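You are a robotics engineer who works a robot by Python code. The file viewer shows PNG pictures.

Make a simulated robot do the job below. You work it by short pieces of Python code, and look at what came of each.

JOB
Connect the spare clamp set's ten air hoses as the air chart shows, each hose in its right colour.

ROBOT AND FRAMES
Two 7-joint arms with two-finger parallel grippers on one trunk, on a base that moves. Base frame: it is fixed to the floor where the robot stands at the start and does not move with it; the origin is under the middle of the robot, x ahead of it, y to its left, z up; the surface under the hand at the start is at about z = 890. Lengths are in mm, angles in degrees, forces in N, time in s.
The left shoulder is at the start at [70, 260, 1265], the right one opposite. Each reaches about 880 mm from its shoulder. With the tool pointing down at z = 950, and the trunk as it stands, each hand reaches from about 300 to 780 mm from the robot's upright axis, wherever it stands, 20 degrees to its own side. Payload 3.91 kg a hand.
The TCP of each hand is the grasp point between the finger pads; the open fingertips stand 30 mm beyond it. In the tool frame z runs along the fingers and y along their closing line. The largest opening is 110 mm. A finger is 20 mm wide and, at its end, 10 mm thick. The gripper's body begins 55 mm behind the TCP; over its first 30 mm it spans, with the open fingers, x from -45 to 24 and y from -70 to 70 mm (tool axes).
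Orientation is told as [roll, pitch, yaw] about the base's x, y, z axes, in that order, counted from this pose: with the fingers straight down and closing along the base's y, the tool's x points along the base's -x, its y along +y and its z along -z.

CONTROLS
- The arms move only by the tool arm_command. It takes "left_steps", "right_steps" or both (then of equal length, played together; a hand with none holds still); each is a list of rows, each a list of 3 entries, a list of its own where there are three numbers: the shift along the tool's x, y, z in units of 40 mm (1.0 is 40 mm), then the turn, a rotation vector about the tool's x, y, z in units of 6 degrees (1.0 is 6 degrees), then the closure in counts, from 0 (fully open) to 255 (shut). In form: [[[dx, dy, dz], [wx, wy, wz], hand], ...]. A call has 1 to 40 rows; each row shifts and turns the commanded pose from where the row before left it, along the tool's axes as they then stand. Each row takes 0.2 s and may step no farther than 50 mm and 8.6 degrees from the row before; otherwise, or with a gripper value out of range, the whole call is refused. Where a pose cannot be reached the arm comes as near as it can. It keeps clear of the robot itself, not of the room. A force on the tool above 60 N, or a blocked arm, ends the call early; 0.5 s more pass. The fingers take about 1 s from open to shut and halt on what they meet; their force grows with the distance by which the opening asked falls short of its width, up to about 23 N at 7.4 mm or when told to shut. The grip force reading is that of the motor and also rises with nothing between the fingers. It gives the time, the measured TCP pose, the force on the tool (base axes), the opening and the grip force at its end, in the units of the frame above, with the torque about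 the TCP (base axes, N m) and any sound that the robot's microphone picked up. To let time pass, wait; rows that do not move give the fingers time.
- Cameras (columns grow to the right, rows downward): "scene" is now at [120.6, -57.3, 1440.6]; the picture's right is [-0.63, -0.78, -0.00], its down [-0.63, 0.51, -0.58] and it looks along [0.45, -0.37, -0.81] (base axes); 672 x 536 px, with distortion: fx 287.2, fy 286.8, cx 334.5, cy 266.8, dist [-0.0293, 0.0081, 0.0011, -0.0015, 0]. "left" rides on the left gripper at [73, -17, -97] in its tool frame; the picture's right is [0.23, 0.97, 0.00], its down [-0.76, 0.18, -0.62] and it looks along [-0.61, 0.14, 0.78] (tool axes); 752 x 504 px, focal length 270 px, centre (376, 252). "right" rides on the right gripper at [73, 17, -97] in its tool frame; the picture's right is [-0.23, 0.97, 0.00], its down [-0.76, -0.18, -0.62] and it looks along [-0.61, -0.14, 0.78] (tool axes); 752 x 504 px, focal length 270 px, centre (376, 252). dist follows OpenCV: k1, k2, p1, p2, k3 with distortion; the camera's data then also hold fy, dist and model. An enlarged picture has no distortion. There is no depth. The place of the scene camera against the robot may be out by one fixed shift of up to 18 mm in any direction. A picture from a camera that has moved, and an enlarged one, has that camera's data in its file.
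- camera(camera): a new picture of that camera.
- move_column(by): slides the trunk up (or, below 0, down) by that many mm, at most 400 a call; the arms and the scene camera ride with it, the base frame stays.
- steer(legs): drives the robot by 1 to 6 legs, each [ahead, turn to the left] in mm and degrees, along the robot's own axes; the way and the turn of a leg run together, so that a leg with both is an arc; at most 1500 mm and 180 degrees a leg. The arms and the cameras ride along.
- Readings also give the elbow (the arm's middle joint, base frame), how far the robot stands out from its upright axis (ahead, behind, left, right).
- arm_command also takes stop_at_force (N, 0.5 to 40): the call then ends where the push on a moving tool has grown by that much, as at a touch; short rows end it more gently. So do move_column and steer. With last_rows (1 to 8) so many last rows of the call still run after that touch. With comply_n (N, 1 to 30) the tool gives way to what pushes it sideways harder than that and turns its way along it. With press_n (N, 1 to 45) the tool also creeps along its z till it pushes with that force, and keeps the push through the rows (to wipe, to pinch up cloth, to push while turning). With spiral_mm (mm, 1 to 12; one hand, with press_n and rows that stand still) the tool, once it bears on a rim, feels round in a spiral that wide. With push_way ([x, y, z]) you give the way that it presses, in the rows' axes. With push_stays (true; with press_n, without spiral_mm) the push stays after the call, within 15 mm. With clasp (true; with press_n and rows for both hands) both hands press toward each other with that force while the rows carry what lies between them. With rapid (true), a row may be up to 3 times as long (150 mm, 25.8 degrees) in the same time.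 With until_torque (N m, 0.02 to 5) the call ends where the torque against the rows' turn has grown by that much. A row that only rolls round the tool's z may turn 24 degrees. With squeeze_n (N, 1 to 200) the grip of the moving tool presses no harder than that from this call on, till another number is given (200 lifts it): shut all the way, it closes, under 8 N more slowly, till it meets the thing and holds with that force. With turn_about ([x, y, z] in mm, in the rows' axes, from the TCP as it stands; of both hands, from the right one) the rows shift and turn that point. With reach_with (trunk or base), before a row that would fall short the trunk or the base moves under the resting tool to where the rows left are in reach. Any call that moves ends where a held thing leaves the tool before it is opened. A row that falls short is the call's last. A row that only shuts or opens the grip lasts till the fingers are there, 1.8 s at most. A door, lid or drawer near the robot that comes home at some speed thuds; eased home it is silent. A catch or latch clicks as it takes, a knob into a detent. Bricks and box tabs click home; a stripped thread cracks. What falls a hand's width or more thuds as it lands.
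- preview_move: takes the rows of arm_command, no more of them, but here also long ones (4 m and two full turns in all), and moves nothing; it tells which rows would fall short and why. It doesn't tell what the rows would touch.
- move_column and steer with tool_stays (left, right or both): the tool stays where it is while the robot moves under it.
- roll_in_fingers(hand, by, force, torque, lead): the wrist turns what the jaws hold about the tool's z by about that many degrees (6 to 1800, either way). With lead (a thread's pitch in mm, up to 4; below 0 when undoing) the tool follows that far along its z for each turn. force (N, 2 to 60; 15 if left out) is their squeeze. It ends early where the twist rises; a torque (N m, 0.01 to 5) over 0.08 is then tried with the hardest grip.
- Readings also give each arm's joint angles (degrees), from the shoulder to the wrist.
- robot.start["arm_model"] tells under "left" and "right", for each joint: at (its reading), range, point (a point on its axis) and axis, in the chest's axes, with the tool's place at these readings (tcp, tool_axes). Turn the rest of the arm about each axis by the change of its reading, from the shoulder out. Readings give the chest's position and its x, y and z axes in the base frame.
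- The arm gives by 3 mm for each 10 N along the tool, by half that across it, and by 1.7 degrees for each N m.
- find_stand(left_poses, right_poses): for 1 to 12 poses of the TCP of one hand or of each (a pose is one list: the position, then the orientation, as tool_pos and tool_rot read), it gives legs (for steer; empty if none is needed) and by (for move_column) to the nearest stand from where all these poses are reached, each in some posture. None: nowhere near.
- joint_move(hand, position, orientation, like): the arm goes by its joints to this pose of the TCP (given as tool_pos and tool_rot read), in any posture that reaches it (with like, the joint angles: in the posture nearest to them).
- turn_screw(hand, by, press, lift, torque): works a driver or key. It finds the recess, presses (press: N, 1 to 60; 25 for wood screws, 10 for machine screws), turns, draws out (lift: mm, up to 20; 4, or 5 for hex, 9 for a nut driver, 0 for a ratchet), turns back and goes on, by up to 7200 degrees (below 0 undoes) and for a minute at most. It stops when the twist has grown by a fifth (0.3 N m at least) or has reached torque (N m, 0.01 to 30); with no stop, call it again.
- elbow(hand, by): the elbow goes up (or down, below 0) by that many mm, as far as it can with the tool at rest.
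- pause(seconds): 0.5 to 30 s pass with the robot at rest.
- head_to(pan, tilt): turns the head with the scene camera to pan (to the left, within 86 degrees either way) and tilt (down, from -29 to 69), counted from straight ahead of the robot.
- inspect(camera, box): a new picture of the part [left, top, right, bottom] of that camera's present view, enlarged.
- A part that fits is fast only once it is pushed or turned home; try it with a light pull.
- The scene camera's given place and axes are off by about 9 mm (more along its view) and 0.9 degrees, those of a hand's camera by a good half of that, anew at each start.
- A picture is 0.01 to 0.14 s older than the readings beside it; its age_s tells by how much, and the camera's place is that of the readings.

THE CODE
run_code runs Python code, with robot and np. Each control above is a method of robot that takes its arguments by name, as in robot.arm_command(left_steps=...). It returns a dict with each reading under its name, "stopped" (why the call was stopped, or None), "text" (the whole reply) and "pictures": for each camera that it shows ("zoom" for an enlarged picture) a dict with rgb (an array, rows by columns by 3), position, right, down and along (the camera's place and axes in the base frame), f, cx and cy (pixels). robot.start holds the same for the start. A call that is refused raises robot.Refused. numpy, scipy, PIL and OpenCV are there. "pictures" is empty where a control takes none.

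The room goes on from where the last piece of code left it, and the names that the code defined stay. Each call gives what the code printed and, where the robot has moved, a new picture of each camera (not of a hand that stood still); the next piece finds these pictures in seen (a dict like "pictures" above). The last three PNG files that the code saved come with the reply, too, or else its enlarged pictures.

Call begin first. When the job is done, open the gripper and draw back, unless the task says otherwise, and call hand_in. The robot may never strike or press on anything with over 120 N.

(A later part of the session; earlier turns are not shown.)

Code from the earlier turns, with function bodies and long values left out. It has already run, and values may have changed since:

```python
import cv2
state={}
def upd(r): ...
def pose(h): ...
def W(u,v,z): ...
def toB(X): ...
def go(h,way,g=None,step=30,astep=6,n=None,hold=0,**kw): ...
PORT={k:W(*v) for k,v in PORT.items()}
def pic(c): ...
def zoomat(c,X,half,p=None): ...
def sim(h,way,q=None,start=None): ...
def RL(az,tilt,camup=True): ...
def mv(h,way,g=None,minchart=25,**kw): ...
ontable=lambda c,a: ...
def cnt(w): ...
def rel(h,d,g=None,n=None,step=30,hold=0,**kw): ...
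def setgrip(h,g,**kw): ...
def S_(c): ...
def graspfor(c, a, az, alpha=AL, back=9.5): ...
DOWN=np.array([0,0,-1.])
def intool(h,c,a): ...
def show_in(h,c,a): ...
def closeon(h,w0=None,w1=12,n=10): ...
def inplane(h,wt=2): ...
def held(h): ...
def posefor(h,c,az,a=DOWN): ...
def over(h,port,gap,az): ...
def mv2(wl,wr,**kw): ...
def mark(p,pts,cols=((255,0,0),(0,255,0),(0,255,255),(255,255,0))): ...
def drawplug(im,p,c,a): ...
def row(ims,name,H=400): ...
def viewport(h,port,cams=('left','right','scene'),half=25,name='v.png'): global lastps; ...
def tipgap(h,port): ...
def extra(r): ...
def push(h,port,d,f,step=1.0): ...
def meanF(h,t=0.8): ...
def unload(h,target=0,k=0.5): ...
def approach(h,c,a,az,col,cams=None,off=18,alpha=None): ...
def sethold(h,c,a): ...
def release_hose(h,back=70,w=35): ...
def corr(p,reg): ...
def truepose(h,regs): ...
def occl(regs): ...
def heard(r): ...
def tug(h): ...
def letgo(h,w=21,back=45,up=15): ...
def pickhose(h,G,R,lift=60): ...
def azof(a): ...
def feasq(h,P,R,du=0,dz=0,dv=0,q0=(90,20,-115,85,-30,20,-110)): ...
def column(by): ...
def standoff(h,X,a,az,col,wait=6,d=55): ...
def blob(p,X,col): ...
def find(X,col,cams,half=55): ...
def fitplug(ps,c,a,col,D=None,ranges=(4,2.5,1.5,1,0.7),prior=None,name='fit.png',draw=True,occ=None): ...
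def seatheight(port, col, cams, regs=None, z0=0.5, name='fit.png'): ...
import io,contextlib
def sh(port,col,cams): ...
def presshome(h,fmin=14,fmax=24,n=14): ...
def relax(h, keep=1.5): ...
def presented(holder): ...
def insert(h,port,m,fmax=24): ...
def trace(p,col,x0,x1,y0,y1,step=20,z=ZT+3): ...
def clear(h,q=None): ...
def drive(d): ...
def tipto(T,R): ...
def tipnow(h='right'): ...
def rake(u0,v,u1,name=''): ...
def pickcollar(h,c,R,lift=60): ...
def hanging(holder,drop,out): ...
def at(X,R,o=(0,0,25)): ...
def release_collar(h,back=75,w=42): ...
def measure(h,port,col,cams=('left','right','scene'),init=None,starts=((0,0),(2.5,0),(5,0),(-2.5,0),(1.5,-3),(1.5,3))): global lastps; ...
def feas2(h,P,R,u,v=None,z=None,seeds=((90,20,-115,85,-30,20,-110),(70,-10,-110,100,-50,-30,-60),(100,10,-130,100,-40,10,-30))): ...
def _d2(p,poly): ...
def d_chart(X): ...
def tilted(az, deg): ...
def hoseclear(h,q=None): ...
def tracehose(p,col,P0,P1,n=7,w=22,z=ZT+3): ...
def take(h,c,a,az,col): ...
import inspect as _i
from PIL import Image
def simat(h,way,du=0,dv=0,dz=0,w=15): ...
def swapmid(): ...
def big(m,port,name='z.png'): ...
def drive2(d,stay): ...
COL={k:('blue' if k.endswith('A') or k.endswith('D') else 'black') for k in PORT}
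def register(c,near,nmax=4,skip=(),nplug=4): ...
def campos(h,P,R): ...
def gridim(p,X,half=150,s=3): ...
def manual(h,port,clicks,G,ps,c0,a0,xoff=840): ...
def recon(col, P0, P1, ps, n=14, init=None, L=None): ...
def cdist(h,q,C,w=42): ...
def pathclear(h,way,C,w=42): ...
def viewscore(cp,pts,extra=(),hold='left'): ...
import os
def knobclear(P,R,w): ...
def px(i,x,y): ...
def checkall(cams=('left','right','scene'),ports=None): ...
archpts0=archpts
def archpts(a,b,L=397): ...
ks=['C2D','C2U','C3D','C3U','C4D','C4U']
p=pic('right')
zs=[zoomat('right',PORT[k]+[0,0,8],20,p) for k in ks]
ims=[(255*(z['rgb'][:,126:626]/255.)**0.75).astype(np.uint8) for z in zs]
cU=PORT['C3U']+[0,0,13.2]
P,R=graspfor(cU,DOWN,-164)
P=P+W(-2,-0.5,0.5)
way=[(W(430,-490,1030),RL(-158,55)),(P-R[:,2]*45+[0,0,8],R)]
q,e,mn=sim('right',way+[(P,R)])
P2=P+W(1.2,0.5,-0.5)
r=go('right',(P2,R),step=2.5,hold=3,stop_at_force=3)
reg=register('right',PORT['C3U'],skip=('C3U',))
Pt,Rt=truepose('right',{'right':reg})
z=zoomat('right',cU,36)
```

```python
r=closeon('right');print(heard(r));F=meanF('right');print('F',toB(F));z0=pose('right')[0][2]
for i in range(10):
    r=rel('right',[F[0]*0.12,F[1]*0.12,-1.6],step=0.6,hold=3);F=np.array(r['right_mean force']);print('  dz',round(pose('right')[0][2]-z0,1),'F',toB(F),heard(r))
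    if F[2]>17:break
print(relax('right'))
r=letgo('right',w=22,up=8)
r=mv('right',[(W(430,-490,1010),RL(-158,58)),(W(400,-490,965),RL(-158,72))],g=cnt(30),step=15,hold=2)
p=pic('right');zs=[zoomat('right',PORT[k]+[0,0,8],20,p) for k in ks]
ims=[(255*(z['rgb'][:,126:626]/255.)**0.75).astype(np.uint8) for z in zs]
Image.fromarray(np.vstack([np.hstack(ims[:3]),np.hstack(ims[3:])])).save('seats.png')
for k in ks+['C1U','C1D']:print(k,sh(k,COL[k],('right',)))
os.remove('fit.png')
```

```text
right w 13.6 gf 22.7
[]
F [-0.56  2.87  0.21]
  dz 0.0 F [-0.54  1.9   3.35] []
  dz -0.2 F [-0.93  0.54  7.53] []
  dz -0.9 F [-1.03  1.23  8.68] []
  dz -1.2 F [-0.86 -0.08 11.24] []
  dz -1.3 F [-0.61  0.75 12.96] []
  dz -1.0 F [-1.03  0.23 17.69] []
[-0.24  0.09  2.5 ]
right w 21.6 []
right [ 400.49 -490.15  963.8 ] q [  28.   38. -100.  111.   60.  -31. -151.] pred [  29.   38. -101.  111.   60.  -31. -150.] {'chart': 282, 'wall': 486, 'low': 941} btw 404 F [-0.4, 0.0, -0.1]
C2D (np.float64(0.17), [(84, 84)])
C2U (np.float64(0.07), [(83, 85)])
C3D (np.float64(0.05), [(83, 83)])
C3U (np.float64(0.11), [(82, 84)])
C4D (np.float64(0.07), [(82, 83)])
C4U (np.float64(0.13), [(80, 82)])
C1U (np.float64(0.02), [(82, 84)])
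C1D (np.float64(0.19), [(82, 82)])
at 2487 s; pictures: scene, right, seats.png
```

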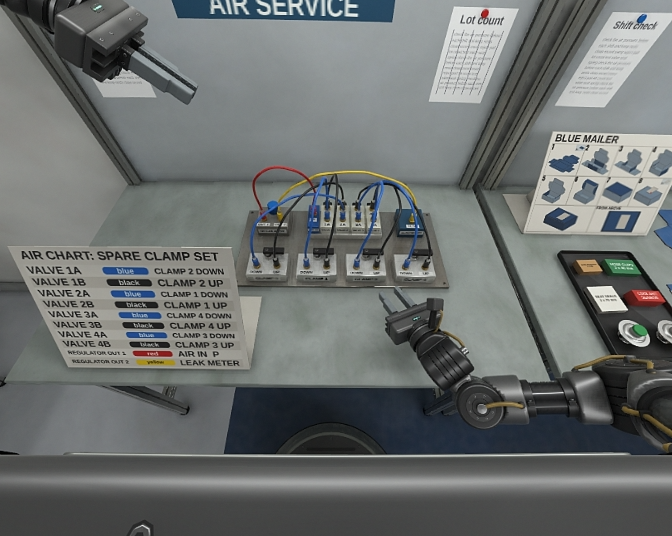

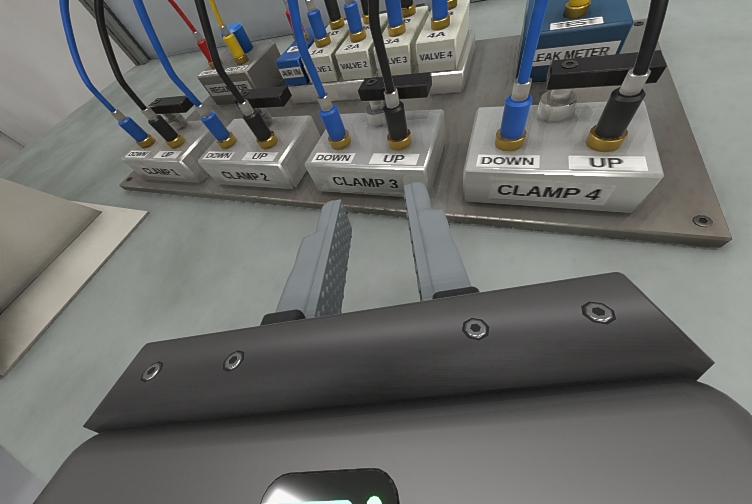

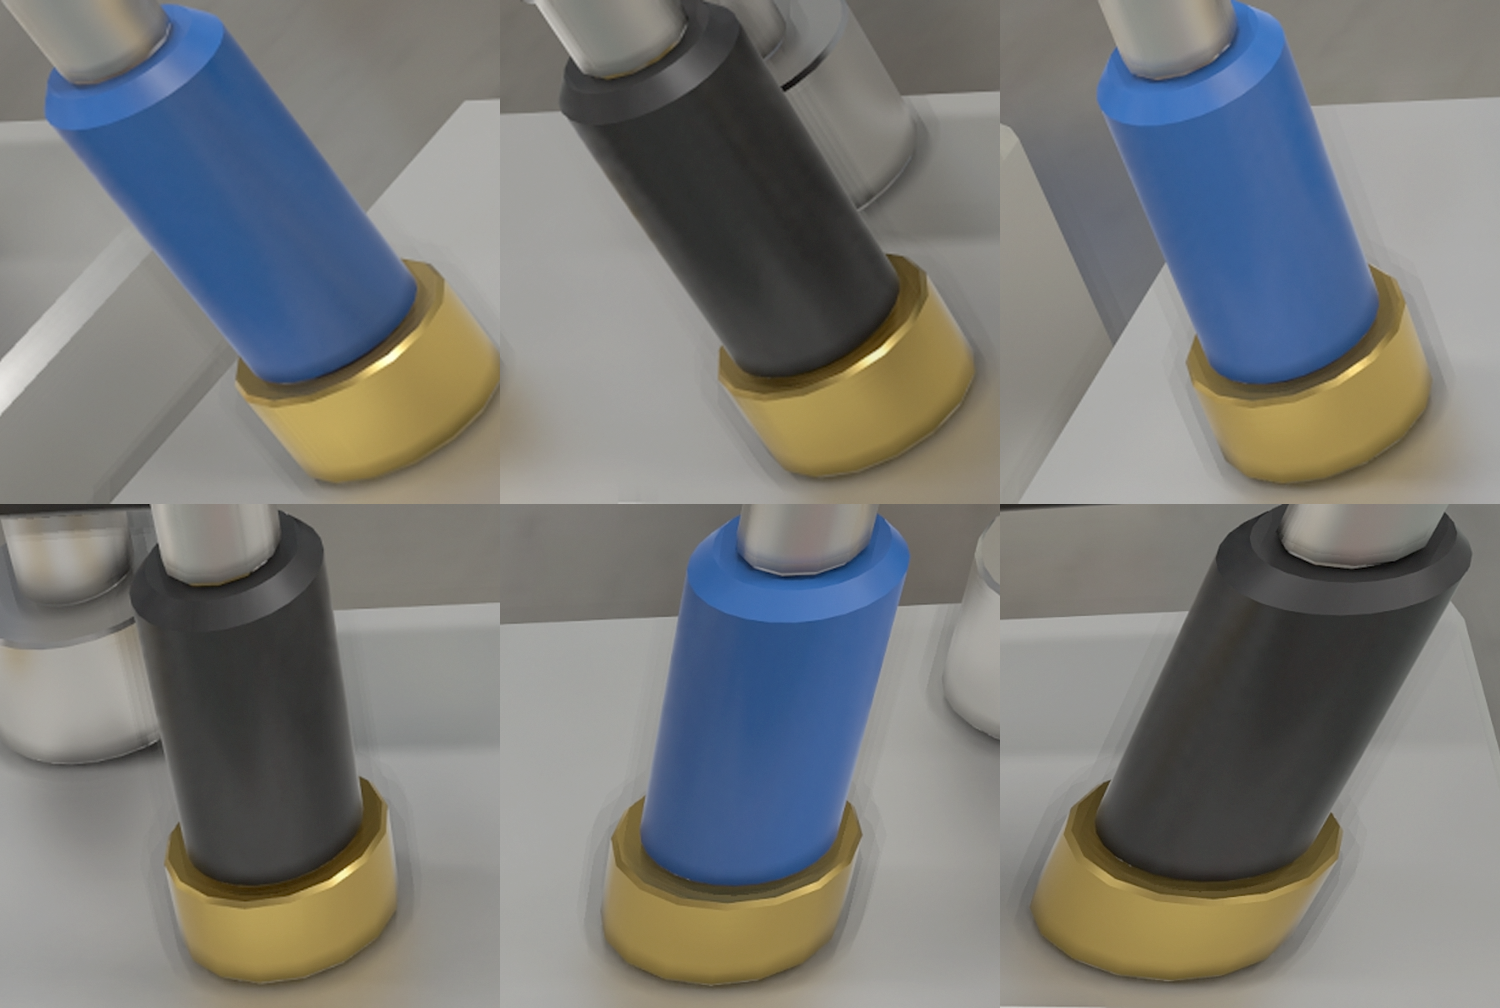

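```python
def tilesheet(cam,keys,name,half=20,ncol=4,size=375):
    p=pic(cam);ims=[]
    with contextlib.redirect_stdout(io.StringIO()): reg=register(cam,PORT[keys[0]],nplug=8)
    for k in keys:
        X=PORT[k]+[0,0,12.2];z=corr(zoomat(cam,X-[0,0,2],half,p),reg)
        c,a,inl=fitplug([z],X,DOWN,COL[k],prior=lambda c,a:np.r_[(c+a*12-PORT[k])[:2]*3,a[:2]*40],ranges=(2.5,1.5,1,0.6),draw=False)
        g=c[2]-12-PORT[k][2];print(k,round(g,2),inl,end='; ')
        H,Wd=z['rgb'].shape[:2];im=(255*(z['rgb'][:,(Wd-H)//2:(Wd+H)//2]/255.)**0.75).astype(np.uint8);im=cv2.resize(im,(size,size),interpolation=cv2.INTER_AREA)
        cv2.putText(im,'%s %.1f'%(k,g),(6,26),0,0.8,(255,255,0),2);ims.append(im)
    while len(ims)%ncol:ims.append(ims[0]*0)
    Image.fromarray(np.vstack([np.hstack(ims[i:i+ncol]) for i in range(0,len(ims),ncol)])).save(name);print()
r=mv('right',[(W(420,-520,1030),RL(-150,76))],step=15,hold=2);print(min(hoseclear('right').values()))
tilesheet('right',['1A','2A','3A','4A','1B','2B','3B','4B','O1','O2','P','TEST'],'seats2.png')
```

```text
right [ 419.98 -518.6  1031.6 ] q [  37.   49. -100.  119.   48.  -26. -143.] pred [  38.   49. -101.  119.   48.  -26. -142.] {'chart': 324, 'wall': 463, 'low': 1002} btw 404 F [0.0, -0.2, 0.0]
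65
1A 0.11 [(80, 84)]; 2A 0.12 [(42, 82)]; 3A 0.17 [(81, 82)]; 4A 0.08 [(82, 84)]; 1B 0.06 [(84, 84)]; 2B 0.05 [(74, 84)]; 3B 0.08 [(82, 82)]; 4B 0.29 [(80, 84)]; O1 0.16 [(49, 83)]; O2 0.26 [(83, 83)]; P 0.05 [(82, 82)]; TEST 0.27 [(45, 83)];
at 2489 s; pictures: scene, right, seats2.png
```

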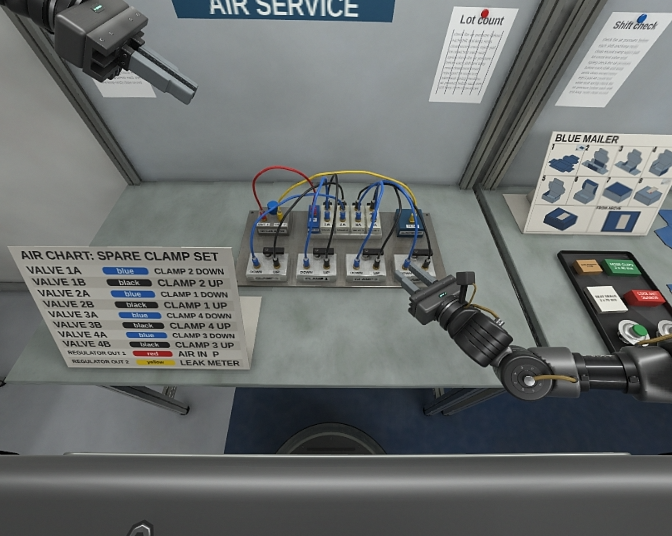

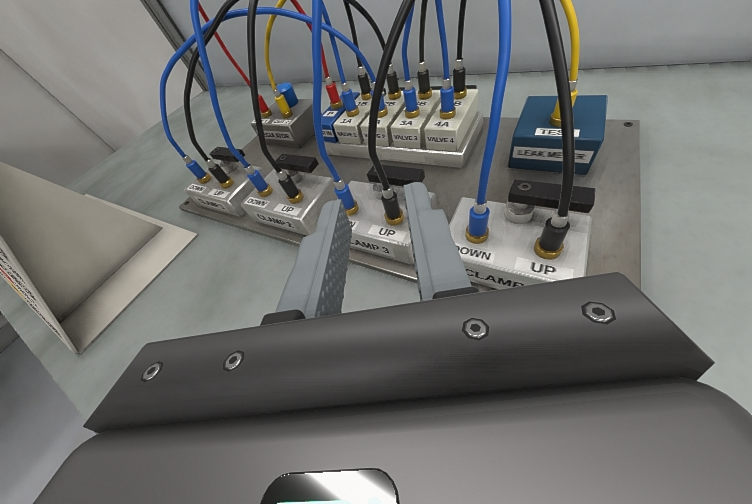

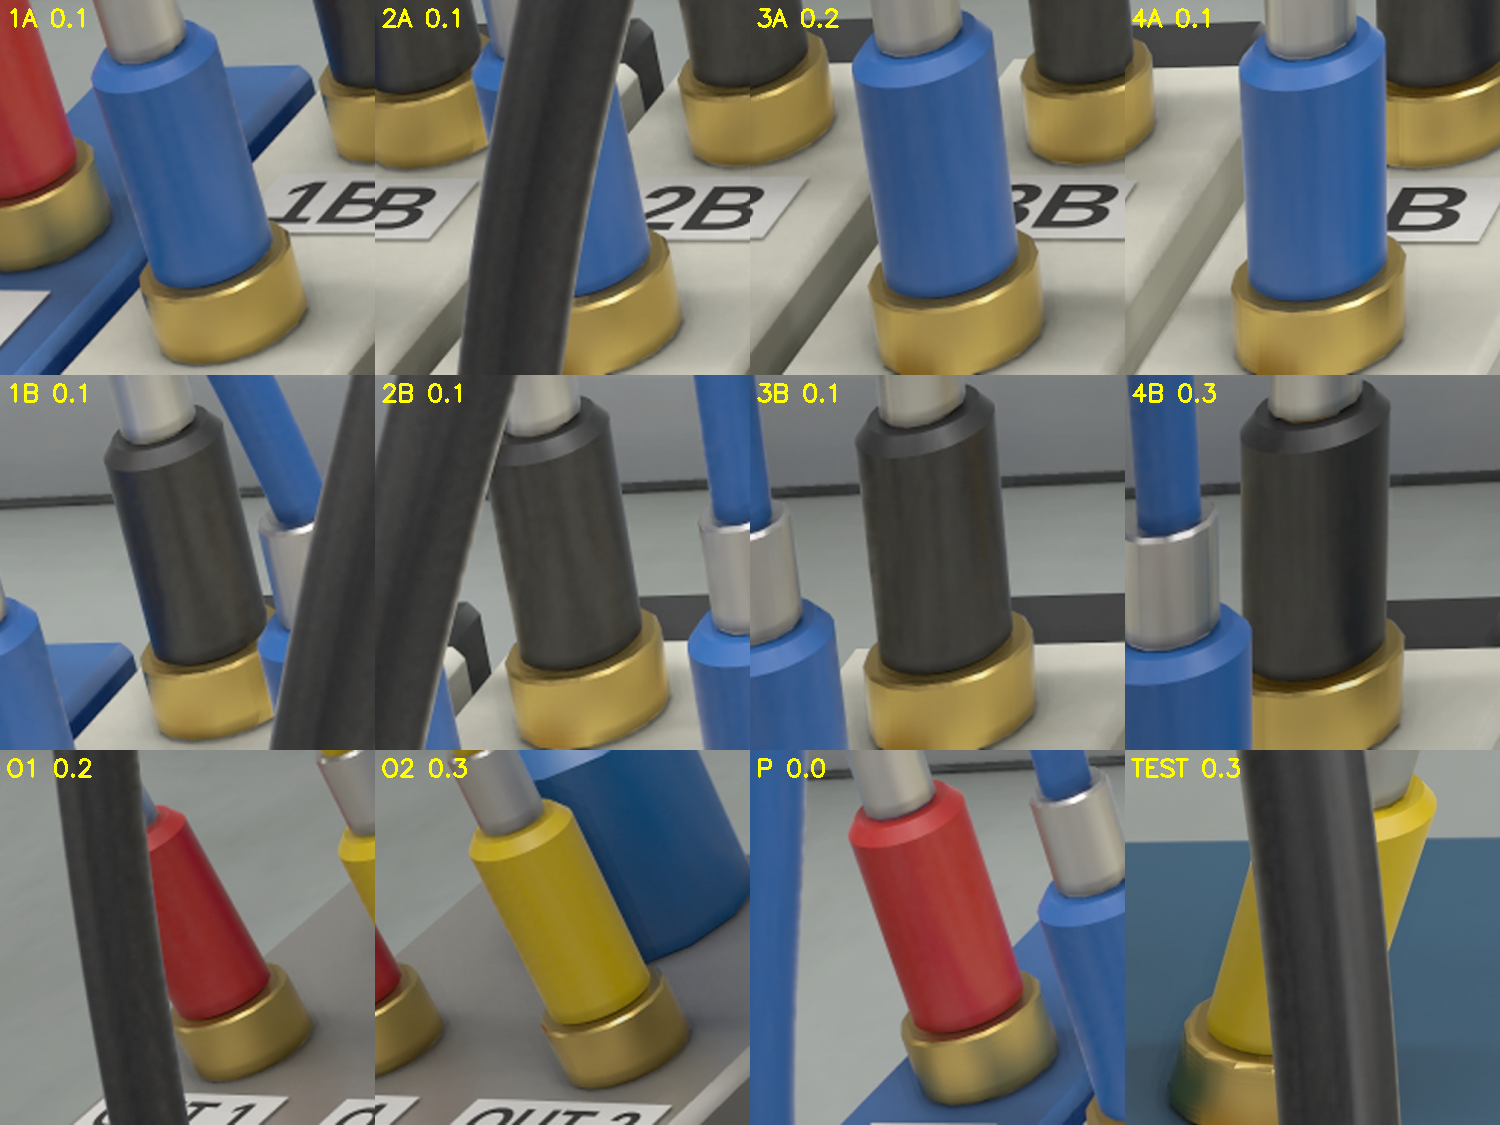

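```python
r=mv('right',[(W(405,-480,990),RL(-156,74))],step=15,hold=2)
for i in range(2):r=upd(robot.pause(seconds=30));print(heard(r))
tilesheet('right',['C3U','4B','TEST','2A','O1','O2','C2U','1B'],'seats3.png')
r=mv('right',[(W(390,-560,1120),RL(-135,58)),(W(400,-640,1260),RL(-105,50))],g=0,step=20,hold=4)
r=mv('left',[(W(470,-60,1380),RL(90,50))],g=0,step=20,hold=6)
print(state['left_gripper_width'],state['right_gripper_width'],clear('left'),clear('right'),min(hoseclear('left').values()),min(hoseclear('right').values()))
z1=robot.inspect(camera='scene',box=[0,225,275,385])['pictures']['zoom'];z2=robot.inspect(camera='scene',box=[235,150,460,300])['pictures']['zoom']
row([z1['rgb'],z2['rgb']],'final.png',480)
```

```text
right [ 405.92 -481.26  987.9 ] q [  30.   38.  -99.  114.   59.  -31. -152.] pred [  29.   38.  -98.  114.   58.  -31. -152.] {'chart': 277, 'wall': 480, 'low': 963} btw 404 F [0.8, -0.1, -0.7]
[]
[]
C3U 0.06 [(80, 83)]; 4B 0.09 [(45, 82)]; TEST -0.18 [(81, 82)]; 2A -0.01 [(82, 82)]; O1 0.22 [(81, 84)]; O2 0.17 [(82, 83)]; C2U 0.12 [(83, 83)]; 1B -0.1 [(81, 81)]; 
right [ 399.15 -639.48 1261.7 ] q [  99.   76.  -94.  122.  -45.   24. -105.] pred [ 103.   75.  -98.  122.  -45.   25. -105.] {'chart': 455, 'wall': 450, 'low': 1239} btw 404 F [0.0, -0.7, 0.0]
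left [ 468.99  -58.82 1378.7 ] q [ 127.   57. -117.   96.  -45.   55. -114.] pred [ 127.   57. -118.   96.  -45.   54. -114.] {'chart': 196, 'wall': 378, 'low': 1340} btw 404 F [0.0, -0.4, -0.6]
109.8 109.7 {'chart': 196, 'wall': 378, 'low': 1340} {'chart': 452, 'wall': 449, 'low': 1237} 288 207
at 2557 s; pictures: scene, right, left, seats3.png, final.png
```

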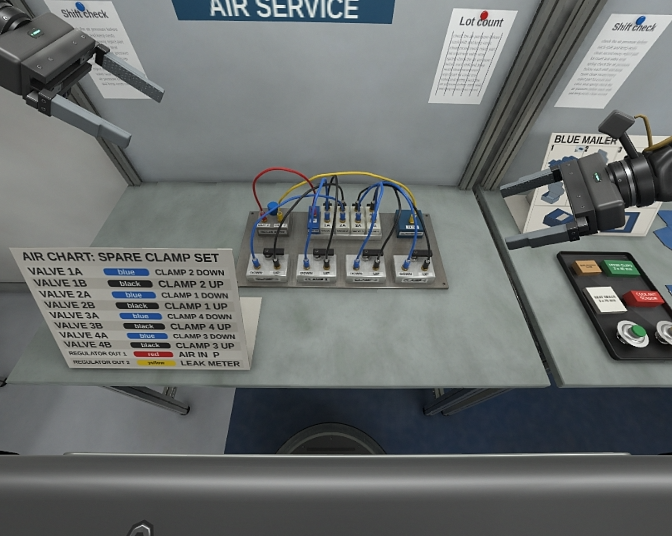

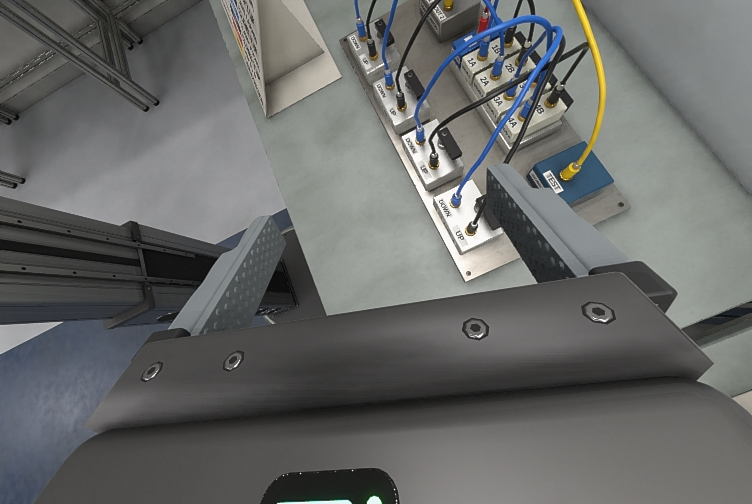

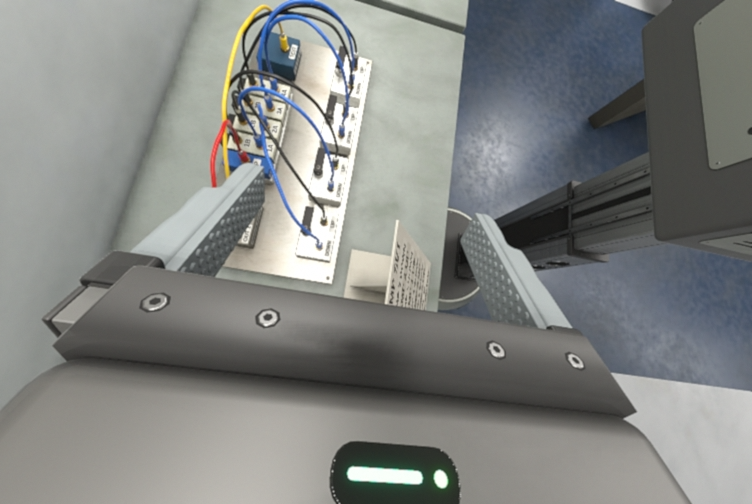

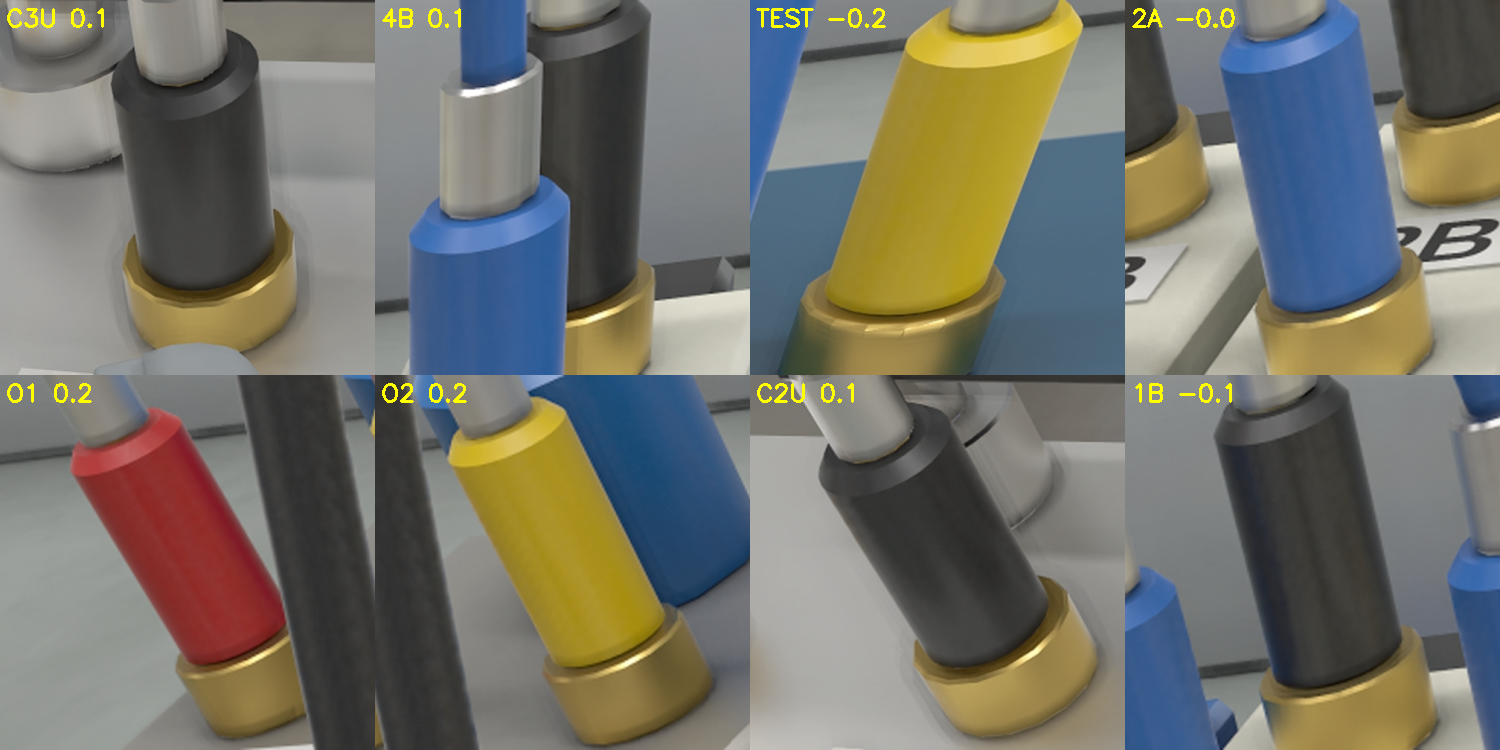

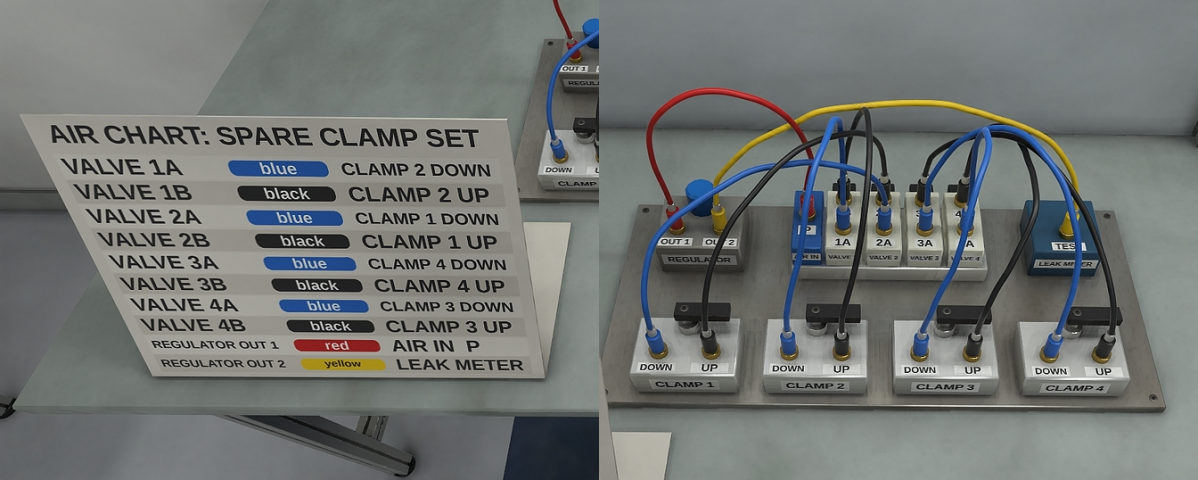

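Request:
hand_in()

```text
Handed in.
```

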